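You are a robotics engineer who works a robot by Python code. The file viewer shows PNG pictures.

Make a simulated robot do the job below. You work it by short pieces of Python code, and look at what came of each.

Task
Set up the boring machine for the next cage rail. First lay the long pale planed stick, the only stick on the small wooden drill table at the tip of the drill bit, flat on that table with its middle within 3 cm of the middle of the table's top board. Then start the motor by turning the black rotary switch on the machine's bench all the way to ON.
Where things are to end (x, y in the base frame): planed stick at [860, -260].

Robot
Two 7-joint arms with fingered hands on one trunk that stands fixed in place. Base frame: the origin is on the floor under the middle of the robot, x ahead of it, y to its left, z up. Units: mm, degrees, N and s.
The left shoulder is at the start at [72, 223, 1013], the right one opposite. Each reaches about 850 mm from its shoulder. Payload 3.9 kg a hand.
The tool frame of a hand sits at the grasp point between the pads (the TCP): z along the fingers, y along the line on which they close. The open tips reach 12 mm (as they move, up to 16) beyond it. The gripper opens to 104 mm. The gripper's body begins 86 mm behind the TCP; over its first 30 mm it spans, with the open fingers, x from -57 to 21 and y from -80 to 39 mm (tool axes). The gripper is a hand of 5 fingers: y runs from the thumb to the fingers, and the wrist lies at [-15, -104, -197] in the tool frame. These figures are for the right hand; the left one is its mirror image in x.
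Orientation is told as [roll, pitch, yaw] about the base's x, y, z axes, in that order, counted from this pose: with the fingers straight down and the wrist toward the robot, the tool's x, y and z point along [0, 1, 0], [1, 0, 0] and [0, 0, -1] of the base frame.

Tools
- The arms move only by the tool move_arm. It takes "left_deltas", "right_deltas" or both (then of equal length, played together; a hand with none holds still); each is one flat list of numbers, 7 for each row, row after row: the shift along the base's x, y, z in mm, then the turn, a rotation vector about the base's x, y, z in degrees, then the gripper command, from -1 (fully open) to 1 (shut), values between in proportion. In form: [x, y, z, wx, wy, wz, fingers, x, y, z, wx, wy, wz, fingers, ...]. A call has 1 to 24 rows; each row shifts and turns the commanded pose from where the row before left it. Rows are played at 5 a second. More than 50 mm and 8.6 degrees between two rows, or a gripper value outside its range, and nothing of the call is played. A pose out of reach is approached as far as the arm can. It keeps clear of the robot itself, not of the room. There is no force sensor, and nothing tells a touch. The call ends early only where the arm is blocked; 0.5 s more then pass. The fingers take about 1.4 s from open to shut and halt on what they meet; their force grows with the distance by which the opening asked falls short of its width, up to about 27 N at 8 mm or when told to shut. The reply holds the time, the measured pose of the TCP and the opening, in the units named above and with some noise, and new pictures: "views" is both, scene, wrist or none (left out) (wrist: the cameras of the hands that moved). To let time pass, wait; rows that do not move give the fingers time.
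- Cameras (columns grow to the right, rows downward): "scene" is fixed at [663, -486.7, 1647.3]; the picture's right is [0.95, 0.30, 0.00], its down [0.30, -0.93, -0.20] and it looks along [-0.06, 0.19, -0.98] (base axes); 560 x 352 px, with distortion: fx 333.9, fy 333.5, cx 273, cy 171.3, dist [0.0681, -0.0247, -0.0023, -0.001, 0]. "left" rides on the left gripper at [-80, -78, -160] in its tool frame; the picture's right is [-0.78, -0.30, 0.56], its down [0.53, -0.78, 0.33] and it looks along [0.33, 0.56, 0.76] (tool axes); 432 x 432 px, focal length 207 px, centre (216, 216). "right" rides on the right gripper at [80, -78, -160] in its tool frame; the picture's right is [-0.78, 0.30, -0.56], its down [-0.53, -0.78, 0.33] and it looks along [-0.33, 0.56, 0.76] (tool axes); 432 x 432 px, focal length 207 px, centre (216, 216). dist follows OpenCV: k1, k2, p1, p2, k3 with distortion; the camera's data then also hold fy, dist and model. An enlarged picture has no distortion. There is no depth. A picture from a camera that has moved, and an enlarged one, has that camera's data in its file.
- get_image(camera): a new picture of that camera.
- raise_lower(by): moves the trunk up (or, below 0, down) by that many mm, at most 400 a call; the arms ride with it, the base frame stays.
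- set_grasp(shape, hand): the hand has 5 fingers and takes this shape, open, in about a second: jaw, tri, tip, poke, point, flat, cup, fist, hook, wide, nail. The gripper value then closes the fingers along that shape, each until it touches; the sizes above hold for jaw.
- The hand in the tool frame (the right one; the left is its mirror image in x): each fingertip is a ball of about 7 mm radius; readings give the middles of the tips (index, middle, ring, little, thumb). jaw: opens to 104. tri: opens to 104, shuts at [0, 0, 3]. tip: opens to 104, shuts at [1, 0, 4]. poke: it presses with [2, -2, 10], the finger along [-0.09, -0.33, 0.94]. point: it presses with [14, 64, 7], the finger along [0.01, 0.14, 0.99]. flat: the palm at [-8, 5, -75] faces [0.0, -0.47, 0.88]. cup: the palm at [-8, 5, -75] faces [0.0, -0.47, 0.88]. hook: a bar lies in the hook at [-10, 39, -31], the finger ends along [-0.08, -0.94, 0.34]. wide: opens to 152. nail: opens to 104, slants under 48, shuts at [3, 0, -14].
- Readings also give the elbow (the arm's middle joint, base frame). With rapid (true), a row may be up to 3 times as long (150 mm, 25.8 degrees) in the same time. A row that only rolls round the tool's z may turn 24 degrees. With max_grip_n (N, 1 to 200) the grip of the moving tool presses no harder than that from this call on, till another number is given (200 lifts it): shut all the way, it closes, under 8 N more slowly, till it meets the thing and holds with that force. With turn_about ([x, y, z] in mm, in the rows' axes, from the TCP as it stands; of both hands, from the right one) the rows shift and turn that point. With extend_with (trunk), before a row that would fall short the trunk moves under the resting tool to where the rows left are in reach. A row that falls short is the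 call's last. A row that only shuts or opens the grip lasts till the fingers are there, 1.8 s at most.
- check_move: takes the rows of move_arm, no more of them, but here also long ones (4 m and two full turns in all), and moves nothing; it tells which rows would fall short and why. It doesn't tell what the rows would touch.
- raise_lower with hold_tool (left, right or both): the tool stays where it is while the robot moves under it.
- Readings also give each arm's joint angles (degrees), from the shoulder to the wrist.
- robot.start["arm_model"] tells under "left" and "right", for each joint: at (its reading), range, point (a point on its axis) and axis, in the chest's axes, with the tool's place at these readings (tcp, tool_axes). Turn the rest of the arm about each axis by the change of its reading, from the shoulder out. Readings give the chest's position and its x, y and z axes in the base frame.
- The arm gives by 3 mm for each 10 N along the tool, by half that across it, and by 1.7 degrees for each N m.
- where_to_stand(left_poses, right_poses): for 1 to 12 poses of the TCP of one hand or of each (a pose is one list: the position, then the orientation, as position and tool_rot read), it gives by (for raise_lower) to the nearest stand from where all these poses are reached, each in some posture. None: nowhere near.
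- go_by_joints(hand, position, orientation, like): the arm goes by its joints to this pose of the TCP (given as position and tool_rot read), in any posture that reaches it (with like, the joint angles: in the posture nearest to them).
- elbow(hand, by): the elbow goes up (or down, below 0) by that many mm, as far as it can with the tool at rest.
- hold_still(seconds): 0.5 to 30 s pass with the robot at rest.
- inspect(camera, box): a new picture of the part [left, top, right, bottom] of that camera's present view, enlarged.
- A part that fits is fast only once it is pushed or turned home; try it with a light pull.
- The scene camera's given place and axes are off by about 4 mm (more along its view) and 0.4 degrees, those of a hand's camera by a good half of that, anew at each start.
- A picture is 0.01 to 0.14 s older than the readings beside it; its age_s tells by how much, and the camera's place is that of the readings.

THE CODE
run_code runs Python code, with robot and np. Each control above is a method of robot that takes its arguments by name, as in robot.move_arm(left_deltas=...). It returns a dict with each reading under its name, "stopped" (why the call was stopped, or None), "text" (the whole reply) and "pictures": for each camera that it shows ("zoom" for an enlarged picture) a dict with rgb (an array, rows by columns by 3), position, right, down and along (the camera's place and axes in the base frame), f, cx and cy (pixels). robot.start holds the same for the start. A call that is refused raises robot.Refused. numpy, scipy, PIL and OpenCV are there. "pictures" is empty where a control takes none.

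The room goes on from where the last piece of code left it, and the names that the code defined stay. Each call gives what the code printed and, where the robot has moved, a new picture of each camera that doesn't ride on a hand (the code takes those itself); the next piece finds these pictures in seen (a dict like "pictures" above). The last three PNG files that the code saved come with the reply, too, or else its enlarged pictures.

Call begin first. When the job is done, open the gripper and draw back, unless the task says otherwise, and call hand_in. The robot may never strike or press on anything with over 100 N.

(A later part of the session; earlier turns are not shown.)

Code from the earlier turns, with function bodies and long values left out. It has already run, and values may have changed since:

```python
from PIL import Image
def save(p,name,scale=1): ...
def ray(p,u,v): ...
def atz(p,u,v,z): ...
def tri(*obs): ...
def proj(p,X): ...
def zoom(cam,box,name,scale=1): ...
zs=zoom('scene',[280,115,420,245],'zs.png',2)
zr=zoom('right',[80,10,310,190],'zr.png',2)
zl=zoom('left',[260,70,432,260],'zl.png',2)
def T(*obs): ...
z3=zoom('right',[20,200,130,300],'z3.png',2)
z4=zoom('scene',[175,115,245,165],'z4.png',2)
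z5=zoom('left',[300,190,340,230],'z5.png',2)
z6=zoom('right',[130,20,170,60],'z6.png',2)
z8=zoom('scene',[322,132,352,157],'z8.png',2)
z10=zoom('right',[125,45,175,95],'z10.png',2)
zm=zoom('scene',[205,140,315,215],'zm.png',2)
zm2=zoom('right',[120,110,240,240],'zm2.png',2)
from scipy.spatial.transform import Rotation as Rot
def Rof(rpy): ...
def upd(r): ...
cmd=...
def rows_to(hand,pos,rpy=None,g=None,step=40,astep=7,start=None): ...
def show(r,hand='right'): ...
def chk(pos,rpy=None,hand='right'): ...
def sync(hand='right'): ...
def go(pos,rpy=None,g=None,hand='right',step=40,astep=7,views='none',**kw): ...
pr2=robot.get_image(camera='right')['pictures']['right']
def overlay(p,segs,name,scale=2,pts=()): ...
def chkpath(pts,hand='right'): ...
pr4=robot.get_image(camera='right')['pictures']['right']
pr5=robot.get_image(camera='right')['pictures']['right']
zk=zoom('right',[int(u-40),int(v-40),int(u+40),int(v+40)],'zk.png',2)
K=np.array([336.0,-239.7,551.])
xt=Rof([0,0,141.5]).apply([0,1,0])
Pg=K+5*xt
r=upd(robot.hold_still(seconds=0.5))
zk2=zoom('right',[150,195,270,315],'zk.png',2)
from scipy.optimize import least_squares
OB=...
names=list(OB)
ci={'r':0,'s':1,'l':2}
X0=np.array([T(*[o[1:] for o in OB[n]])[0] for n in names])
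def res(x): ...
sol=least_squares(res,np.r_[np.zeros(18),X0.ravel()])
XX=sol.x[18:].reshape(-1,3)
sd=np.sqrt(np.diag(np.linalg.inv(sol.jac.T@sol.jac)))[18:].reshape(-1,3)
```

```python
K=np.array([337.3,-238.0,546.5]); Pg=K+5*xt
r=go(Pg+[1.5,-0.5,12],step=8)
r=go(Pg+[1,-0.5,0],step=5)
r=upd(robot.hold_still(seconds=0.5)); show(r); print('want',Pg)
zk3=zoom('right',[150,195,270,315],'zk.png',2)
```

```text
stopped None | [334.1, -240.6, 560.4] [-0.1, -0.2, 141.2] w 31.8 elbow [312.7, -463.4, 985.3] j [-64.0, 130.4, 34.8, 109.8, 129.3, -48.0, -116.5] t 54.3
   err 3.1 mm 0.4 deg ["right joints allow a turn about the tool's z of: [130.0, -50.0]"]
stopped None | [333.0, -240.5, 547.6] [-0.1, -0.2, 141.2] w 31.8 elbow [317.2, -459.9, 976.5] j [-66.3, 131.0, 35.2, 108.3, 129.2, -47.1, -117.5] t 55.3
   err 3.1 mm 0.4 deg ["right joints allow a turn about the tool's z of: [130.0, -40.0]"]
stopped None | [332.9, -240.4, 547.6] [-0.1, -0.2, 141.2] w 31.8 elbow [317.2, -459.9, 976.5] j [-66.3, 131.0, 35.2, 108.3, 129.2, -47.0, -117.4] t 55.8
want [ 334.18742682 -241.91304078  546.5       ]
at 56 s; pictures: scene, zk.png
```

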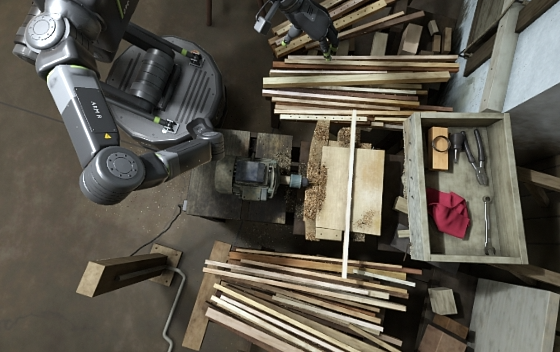

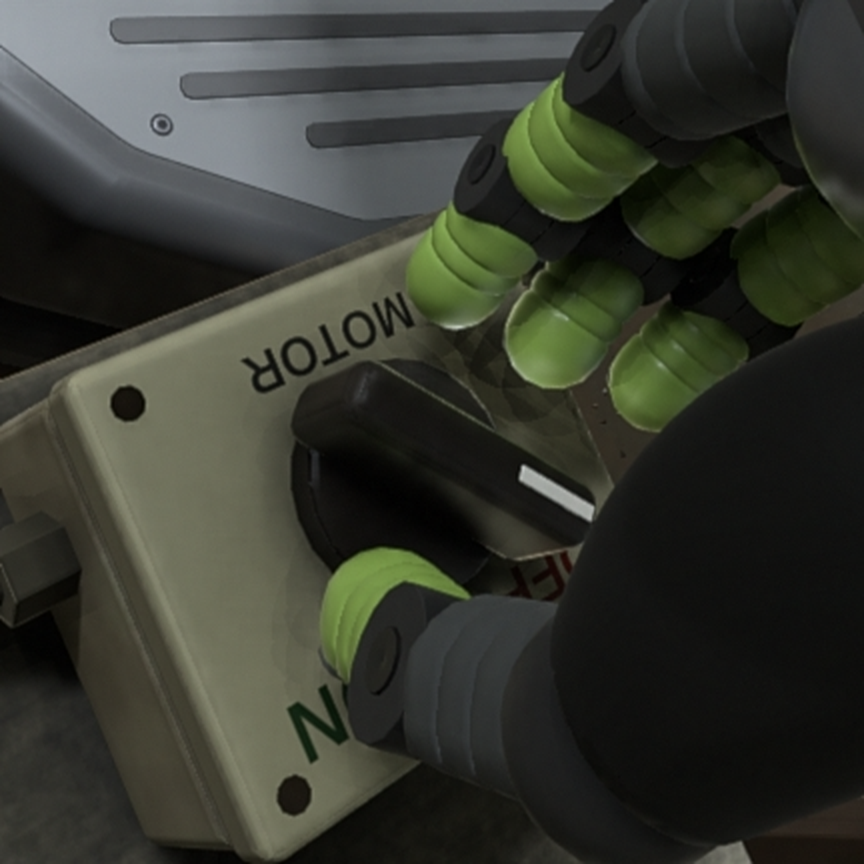

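```python
r=go(cmd['right'][0]+[1.3,-1.4,-2.2])
r=upd(robot.hold_still(seconds=0.5)); show(r)
r=go(cmd['right'][0],g=1,max_grip_n=22)
r=upd(robot.hold_still(seconds=0.5)); show(r); print(r['right_fingertips'])
zk3=zoom('right',[150,195,270,315],'zk.png',2)
```

```text
stopped None | [334.7, -242.5, 544.6] [-0.1, -0.3, 141.2] w 31.8 elbow [314.7, -460.8, 974.4] j [-66.8, 131.1, 35.4, 107.6, 129.4, -47.3, -118.0] t 56.4
   err 2.2 mm 0.4 deg ["right joints allow a turn about the tool's z of: [130.0, -40.0]"]
stopped None | [334.6, -242.7, 544.1] [-0.1, -0.2, 141.2] w 31.8 elbow [314.3, -463.0, 972.1] j [-66.8, 131.1, 35.4, 107.6, 129.4, -47.2, -118.0] t 56.9
stopped None | [336.5, -240.3, 544.6] [-0.1, -0.4, 140.9] w 4.4 elbow [318.8, -462.0, 973.4] j [-66.8, 130.9, 35.7, 107.5, 129.8, -47.4, -118.1] t 58.9
   err 3.5 mm 0.7 deg ["right joints allow a turn about the tool's z of: [130.0, -40.0]"]
stopped None | [333.3, -243.9, 547.1] [0.2, -0.6, 141.2] w 3.9 elbow [316.1, -463.1, 972.9] j [-66.8, 131.0, 35.5, 107.5, 129.8, -47.8, -118.1] t 59.4
[[2.4, 9.9, 5.3], [-10.6, 11.0, 1.9], [-27.6, 4.1, -0.8], [-43.2, 7.4, -13.4], [-0.2, -8.1, 1.2]]
at 59 s; pictures: scene, zk.png
```

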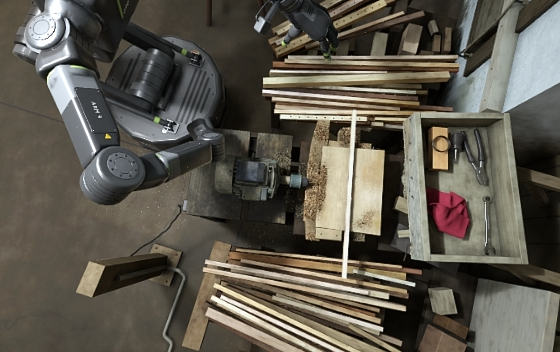

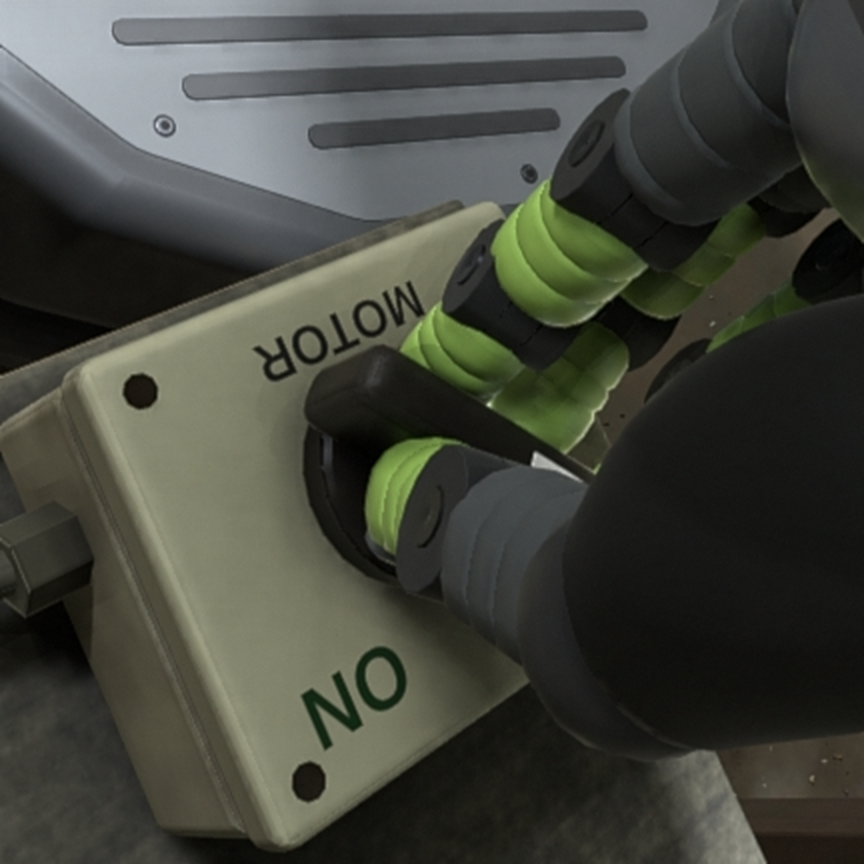

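```python
def turn(deg,step=5):
    p,R,g=cmd['right']; n=int(np.ceil(abs(deg)/step)); rows=[]
    C=p-R.apply([0,1,0])*5
    for i in range(n):
        d=Rot.from_euler('z',deg/n,degrees=True); q=C+d.apply(p-C)
        rows+=list(q-p)+[0,0,deg/n,g]; p=q; R=d*R
    r=upd(robot.move_arm(right_deltas=[float(x) for x in rows],views='none')); cmd['right']=[p,R,g]
    show(r); print(r['right_fingertips'],[l for l in r['text'].split('\n') if not l.startswith(('time_s','left_','right_','trunk travel','chest'))]); return r
r=turn(-35)
zk4=zoom('right',[150,195,270,315],'zk.png',2)
```

```text
stopped None | [332.8, -241.3, 546.8] [0.0, 0.1, 106.5] w 4.0 elbow [279.1, -489.9, 986.6] j [-61.1, 123.3, 25.5, 114.6, 137.5, -25.2, -103.0] t 61.2
[[8.3, 6.9, 4.6], [-10.5, 12.6, 3.2], [-28.4, 4.7, 0.0], [-43.2, 7.4, -13.4], [-1.7, -9.2, 1.5]] ["right joints allow a turn about the tool's z of: [90.0, -80.0]"]
at 61 s; pictures: scene, zk.png
```

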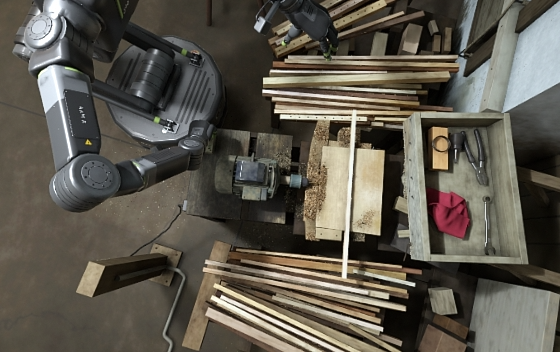

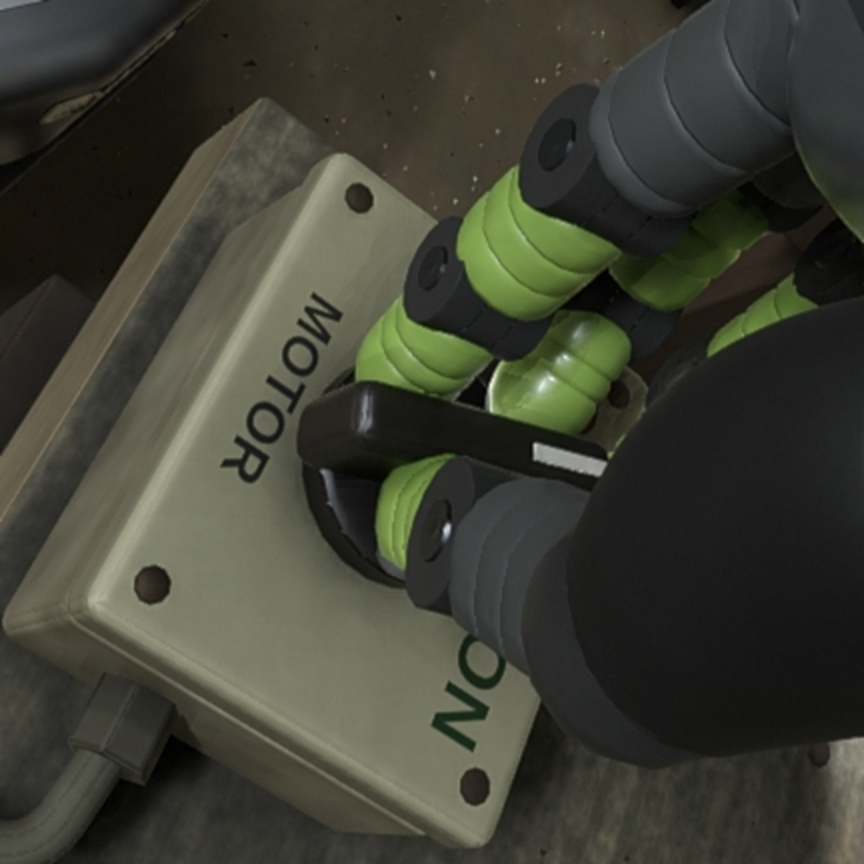

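```python
def barang(p,tail,tip,z=548):
    a=atz(p,tail[0]/2,tail[1]/2,z); b=atz(p,tip[0]/2,tip[1]/2,z); d=b-a; return round(float(np.degrees(np.arctan2(d[1],d[0]))),1)
print(barang(zk,(344,370),(506,452)),barang(zk3,(380,358),(535,460)),barang(zk4,(366,403),(533,452)))
r=turn(-35)
zk5=zoom('right',[150,195,270,315],'zk.png',2)
```

```text
51.9 49.1 30.5
stopped None | [334.4, -238.0, 545.7] [-0.1, 0.0, 71.1] w 4.7 elbow [260.1, -503.8, 994.4] j [-56.6, 120.1, 14.2, 123.8, 141.6, 4.0, -84.3] t 63.3
[[10.2, 7.2, 4.5], [-10.6, 12.1, 0.8], [-26.8, 2.7, -1.3], [-43.2, 7.4, -13.4], [1.6, -9.8, 3.9]] ["right joints allow a turn about the tool's z of: [60.0, -110.0]"]
at 64 s; pictures: scene, zk.png
```

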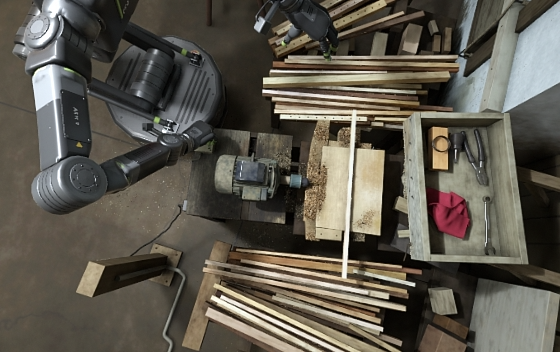

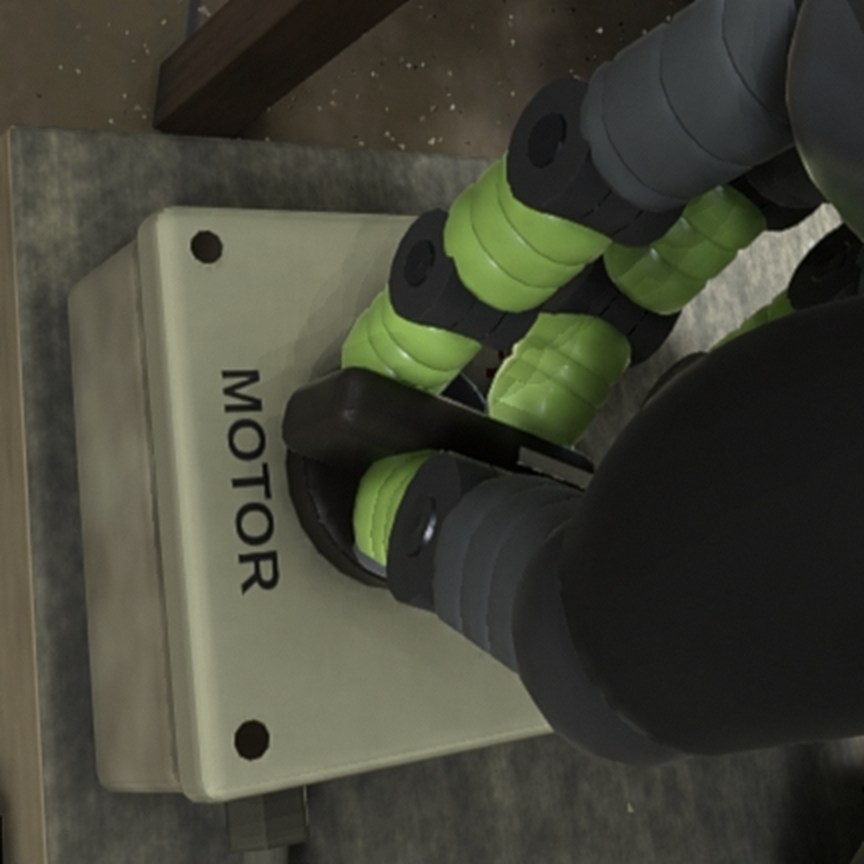

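```python
print(barang(zk5,(353,388),(520,455)))
r=turn(-25)
zk6=zoom('right',[150,195,270,315],'zk.png',2)
```

```text
-9.9
stopped None | [332.1, -236.9, 545.8] [0.1, -0.1, 46.3] w 3.8 elbow [288.3, -486.5, 1000.1] j [-56.9, 126.6, 6.3, 131.1, 144.3, 31.3, -66.0] t 67.3
[[6.7, 7.1, 4.4], [-11.9, 12.5, 1.7], [-28.4, 4.7, -0.8], [-43.2, 7.4, -13.4], [-2.2, -8.9, 3.2]] ["right joints allow a turn about the tool's z of: [30.0, -130.0]"]
at 68 s; pictures: scene, zk.png
```

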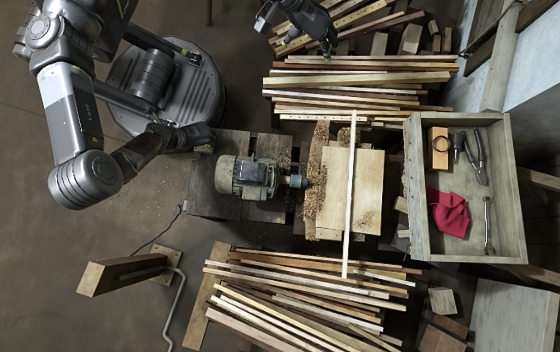

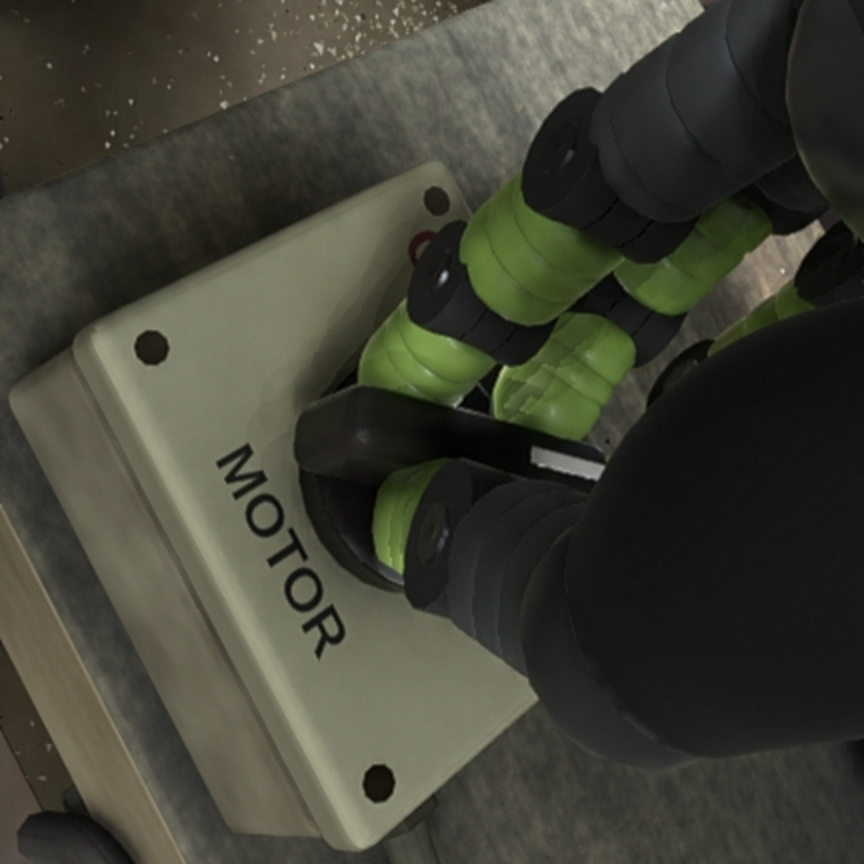

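```python
print(barang(zk6,(362,408),(531,455)))
r=turn(-7,3.5)
zk7=zoom('right',[150,195,270,315],'zk.png',2)
```

```text
-28.7
stopped None | [333.9, -236.7, 546.8] [-0.1, 0.0, 39.8] w 4.5 elbow [288.4, -481.6, 993.6] j [-58.6, 127.1, 7.1, 132.7, 148.6, 37.6, -65.0] t 70.5
[[7.1, 6.2, 3.9], [-10.5, 14.0, 2.0], [-28.4, 4.7, -0.8], [-43.2, 7.4, -13.4], [-2.0, -9.2, 3.9]] ["right joints allow a turn about the tool's z of: [20.0, -140.0]"]
at 71 s; pictures: scene, zk.png
```

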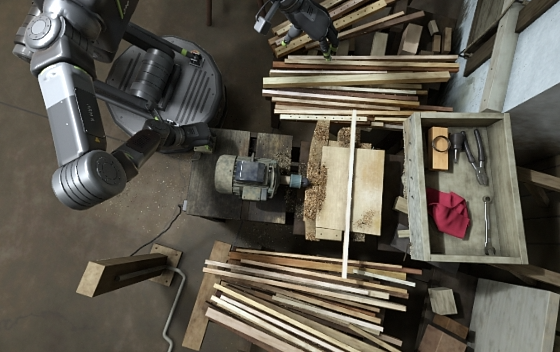

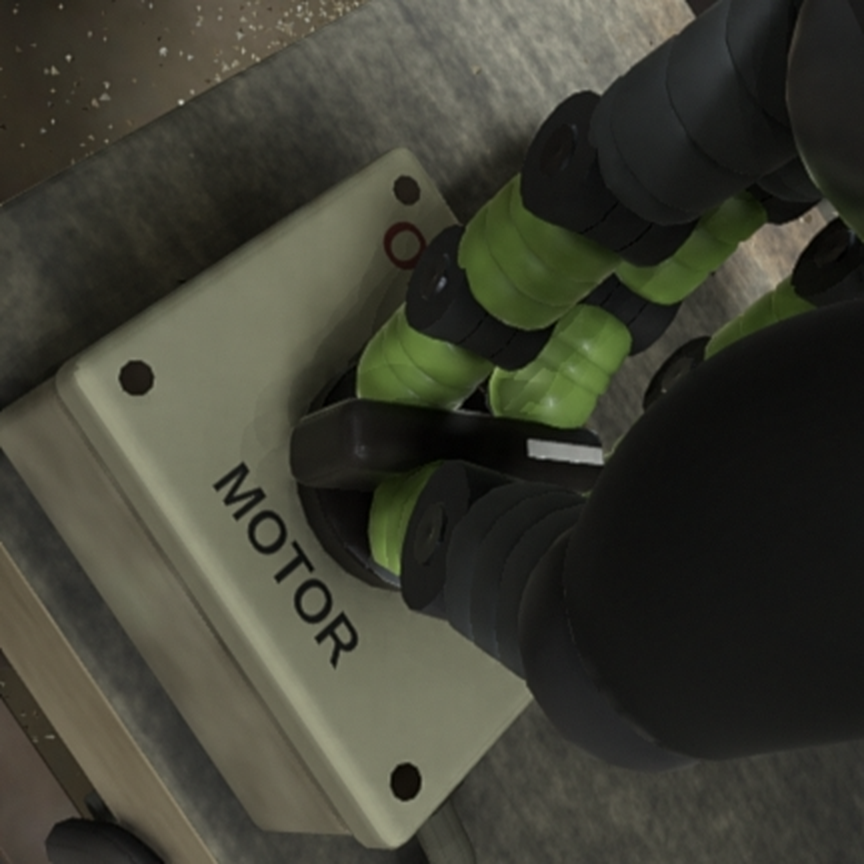

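```python
print(barang(zk7,(360,422),(528,447)))
r=go(cmd['right'][0],g=0.2)
r=upd(robot.hold_still(seconds=0.5)); show(r); print(r['right_fingertips'])
r=go(cmd['right'][0]+[0,0,45],step=9)
r=go(cmd['right'][0]+[0,0,50],[0,0,55],step=15)
u,v=proj(robot.get_image(camera='right')['pictures']['right'],[337,-238,540])
zk8=zoom('right',[int(u-45),int(v-45),int(u+45),int(v+45)],'zk.png',2)
```

```text
-29.3
stopped None | [334.7, -235.6, 547.1] [0.0, 0.0, 39.2] w 42.3 elbow [293.8, -483.9, 993.4] j [-58.8, 127.3, 7.3, 132.9, 149.1, 38.1, -64.8] t 74.3
   err 3.3 mm 0.3 deg ["right joints allow a turn about the tool's z of: [20.0, -140.0]"]
stopped None | [334.8, -235.8, 547.1] [0.0, 0.0, 39.2] w 41.9 elbow [293.8, -483.9, 993.4] j [-58.7, 127.3, 7.3, 132.8, 149.1, 38.1, -64.8] t 74.9
[[5.9, 28.0, 4.2], [-10.5, 28.1, 4.5], [-28.5, 28.1, -0.3], [-42.3, 31.0, -11.8], [0.1, -29.4, 3.4]]
stopped None | [335.1, -234.9, 592.2] [0.0, 0.0, 39.2] w 41.9 elbow [283.1, -481.4, 1041.4] j [-45.5, 128.1, -0.1, 139.4, 152.7, 36.3, -65.3] t 76.5
   err 3.4 mm 0.3 deg ["right joints allow a turn about the tool's z of: [20.0, -170.0]"]
stopped None | [333.8, -234.8, 641.1] [0.1, -0.2, 54.5] w 41.9 elbow [249.5, -475.5, 1098.1] j [-27.6, 129.1, -8.3, 140.2, 143.0, 16.9, -63.6] t 77.8
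   err 3.4 mm 0.5 deg ["right joints allow a turn about the tool's z of: [10.0, -220.0]"]
at 78 s; pictures: scene, zk.png
```

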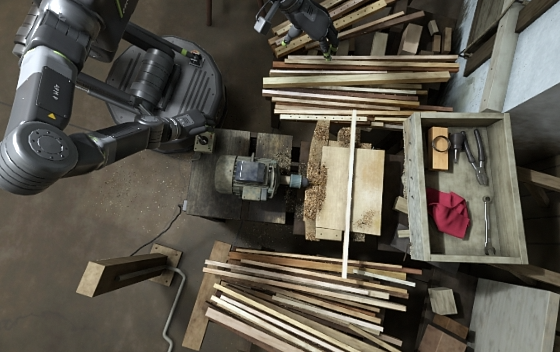

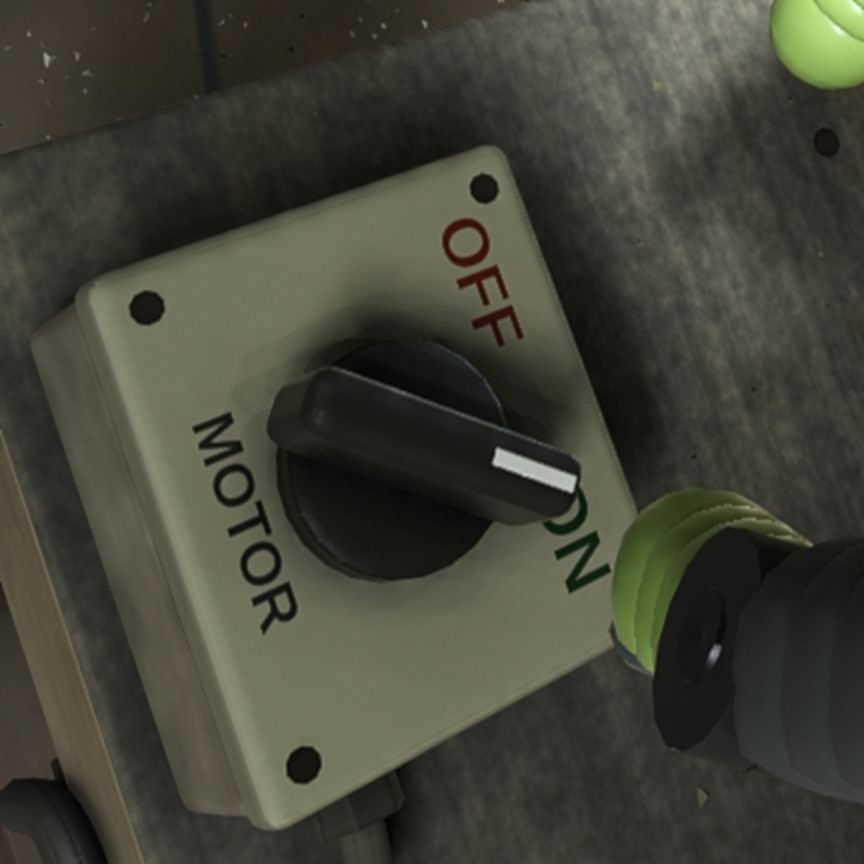

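```python
print('bar',barang(zk8,(322,385),(575,484)))
print(chkpath([([370,-270,720],[0,0,65]),([430,-430,830],[0,0,50])]).split('\n')[0])
r=go([370,-270,720],[0,0,65],step=20)
r=go([430,-430,830],[0,0,50],g=-1,step=30)
c1=robot.inspect(camera='scene',box=[275,165,325,197])['pictures']['zoom']
r=upd(robot.hold_still(seconds=4)); show(r)
c2=robot.inspect(camera='scene',box=[275,165,325,197])['pictures']['zoom']
Image.fromarray(np.hstack([c1['rgb'],c2['rgb']]).astype(np.uint8)).save('c.png')
zf=zoom('scene',[175,115,245,165],'zf.png',2)
zg=zoom('scene',[270,90,400,290],'zg.png',2)
```

```text
bar -29.5
every row is in reach
stopped None | [367.9, -267.3, 723.2] [-0.1, -0.5, 64.7] w 41.9 elbow [151.9, -506.0, 1121.7] j [1.8, 120.9, -13.4, 133.6, 139.7, -18.6, -62.1] t 81.9
   err 4.7 mm 0.6 deg ["right joints allow a turn about the tool's z of: [20.0, -190.0]"]
stopped None | [429.7, -428.3, 831.4] [0.1, -0.2, 50.2] w 96.5 elbow [72.8, -526.7, 1082.8] j [35.1, 113.3, -25.5, 106.6, 141.0, -54.4, -57.4] t 84.0
   err 2.2 mm 0.3 deg ["right joints allow a turn about the tool's z of: [50.0, -140.0]"]
stopped None | [429.9, -428.3, 831.0] [0.0, -0.1, 50.3] w 96.5 elbow [72.8, -526.7, 1082.8] j [35.1, 113.3, -25.4, 106.6, 140.9, -54.3, -57.4] t 88.3
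at 90 s; pictures: scene, c.png, zf.png, zg.png
```

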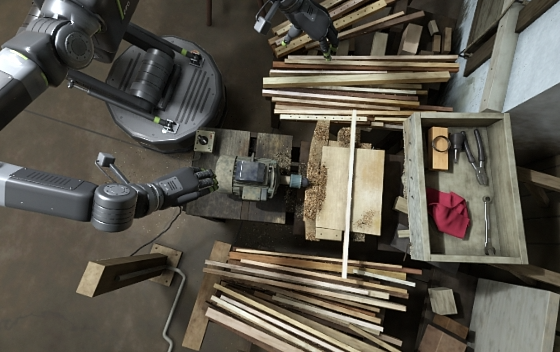

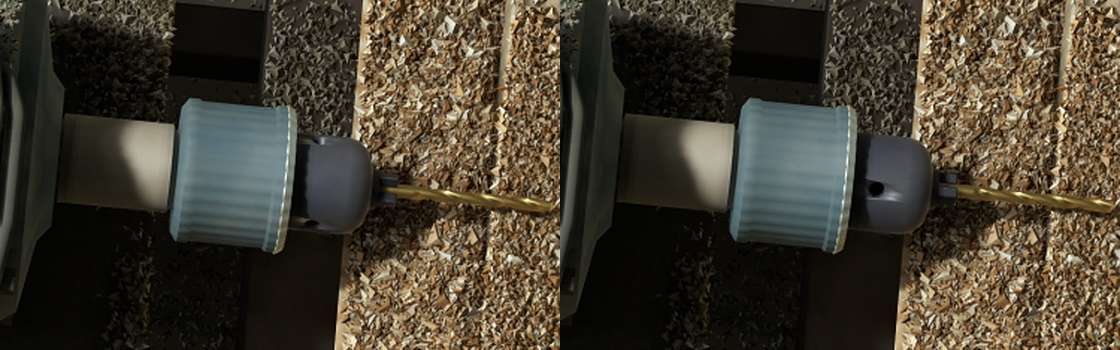

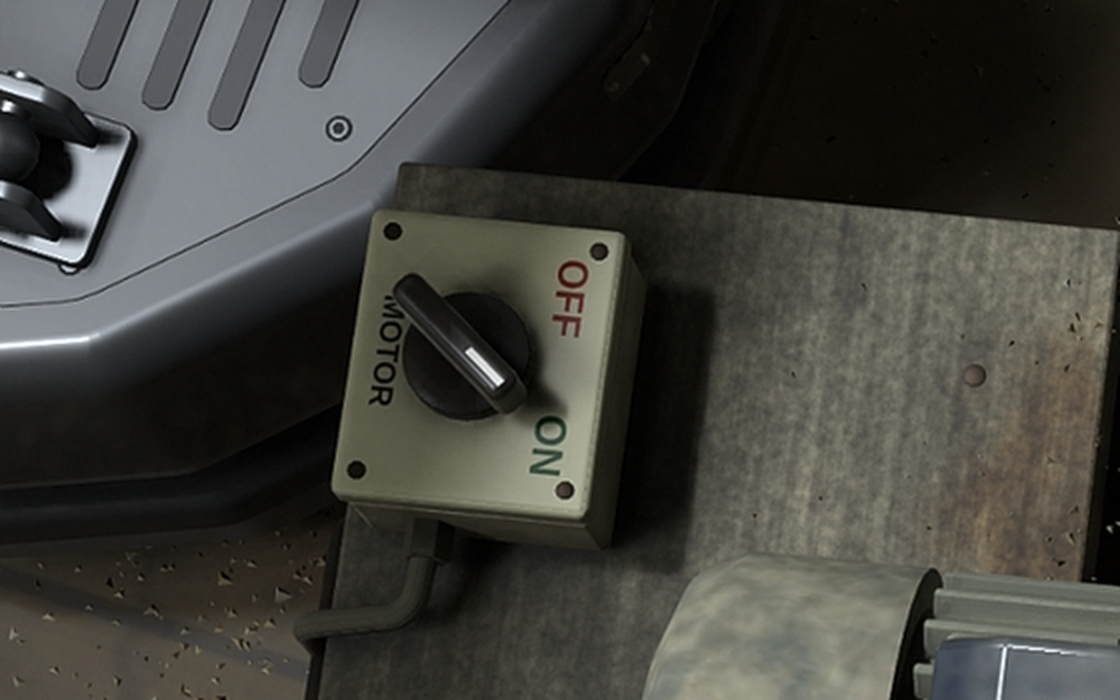

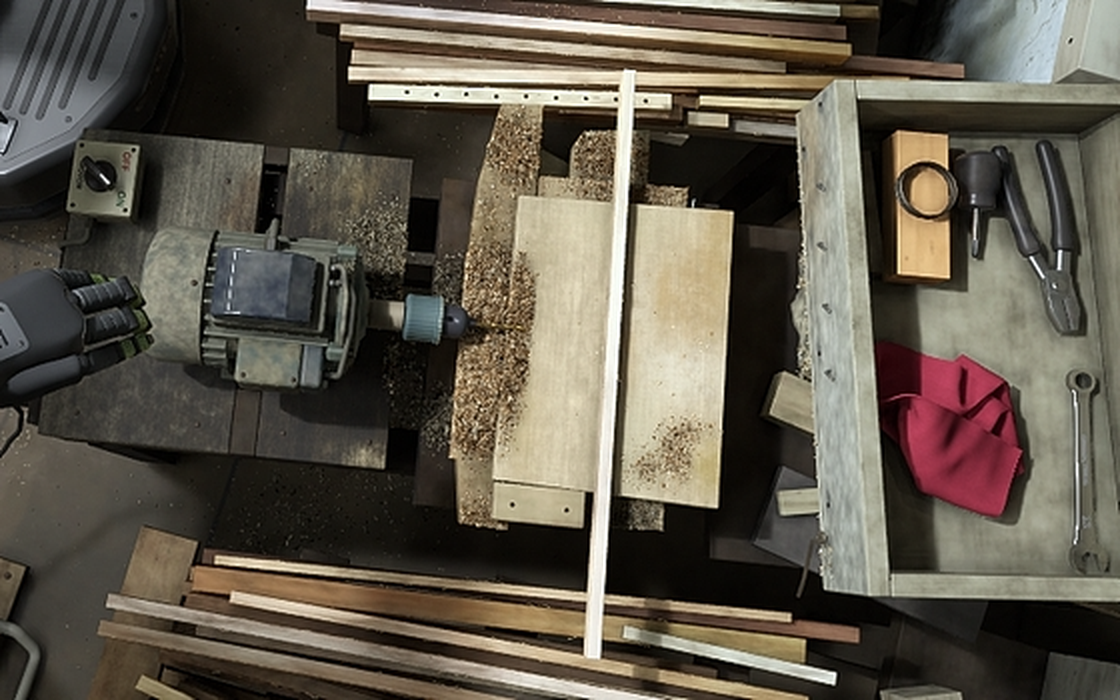

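Request:
hand_in()

```text
Handed in.
```

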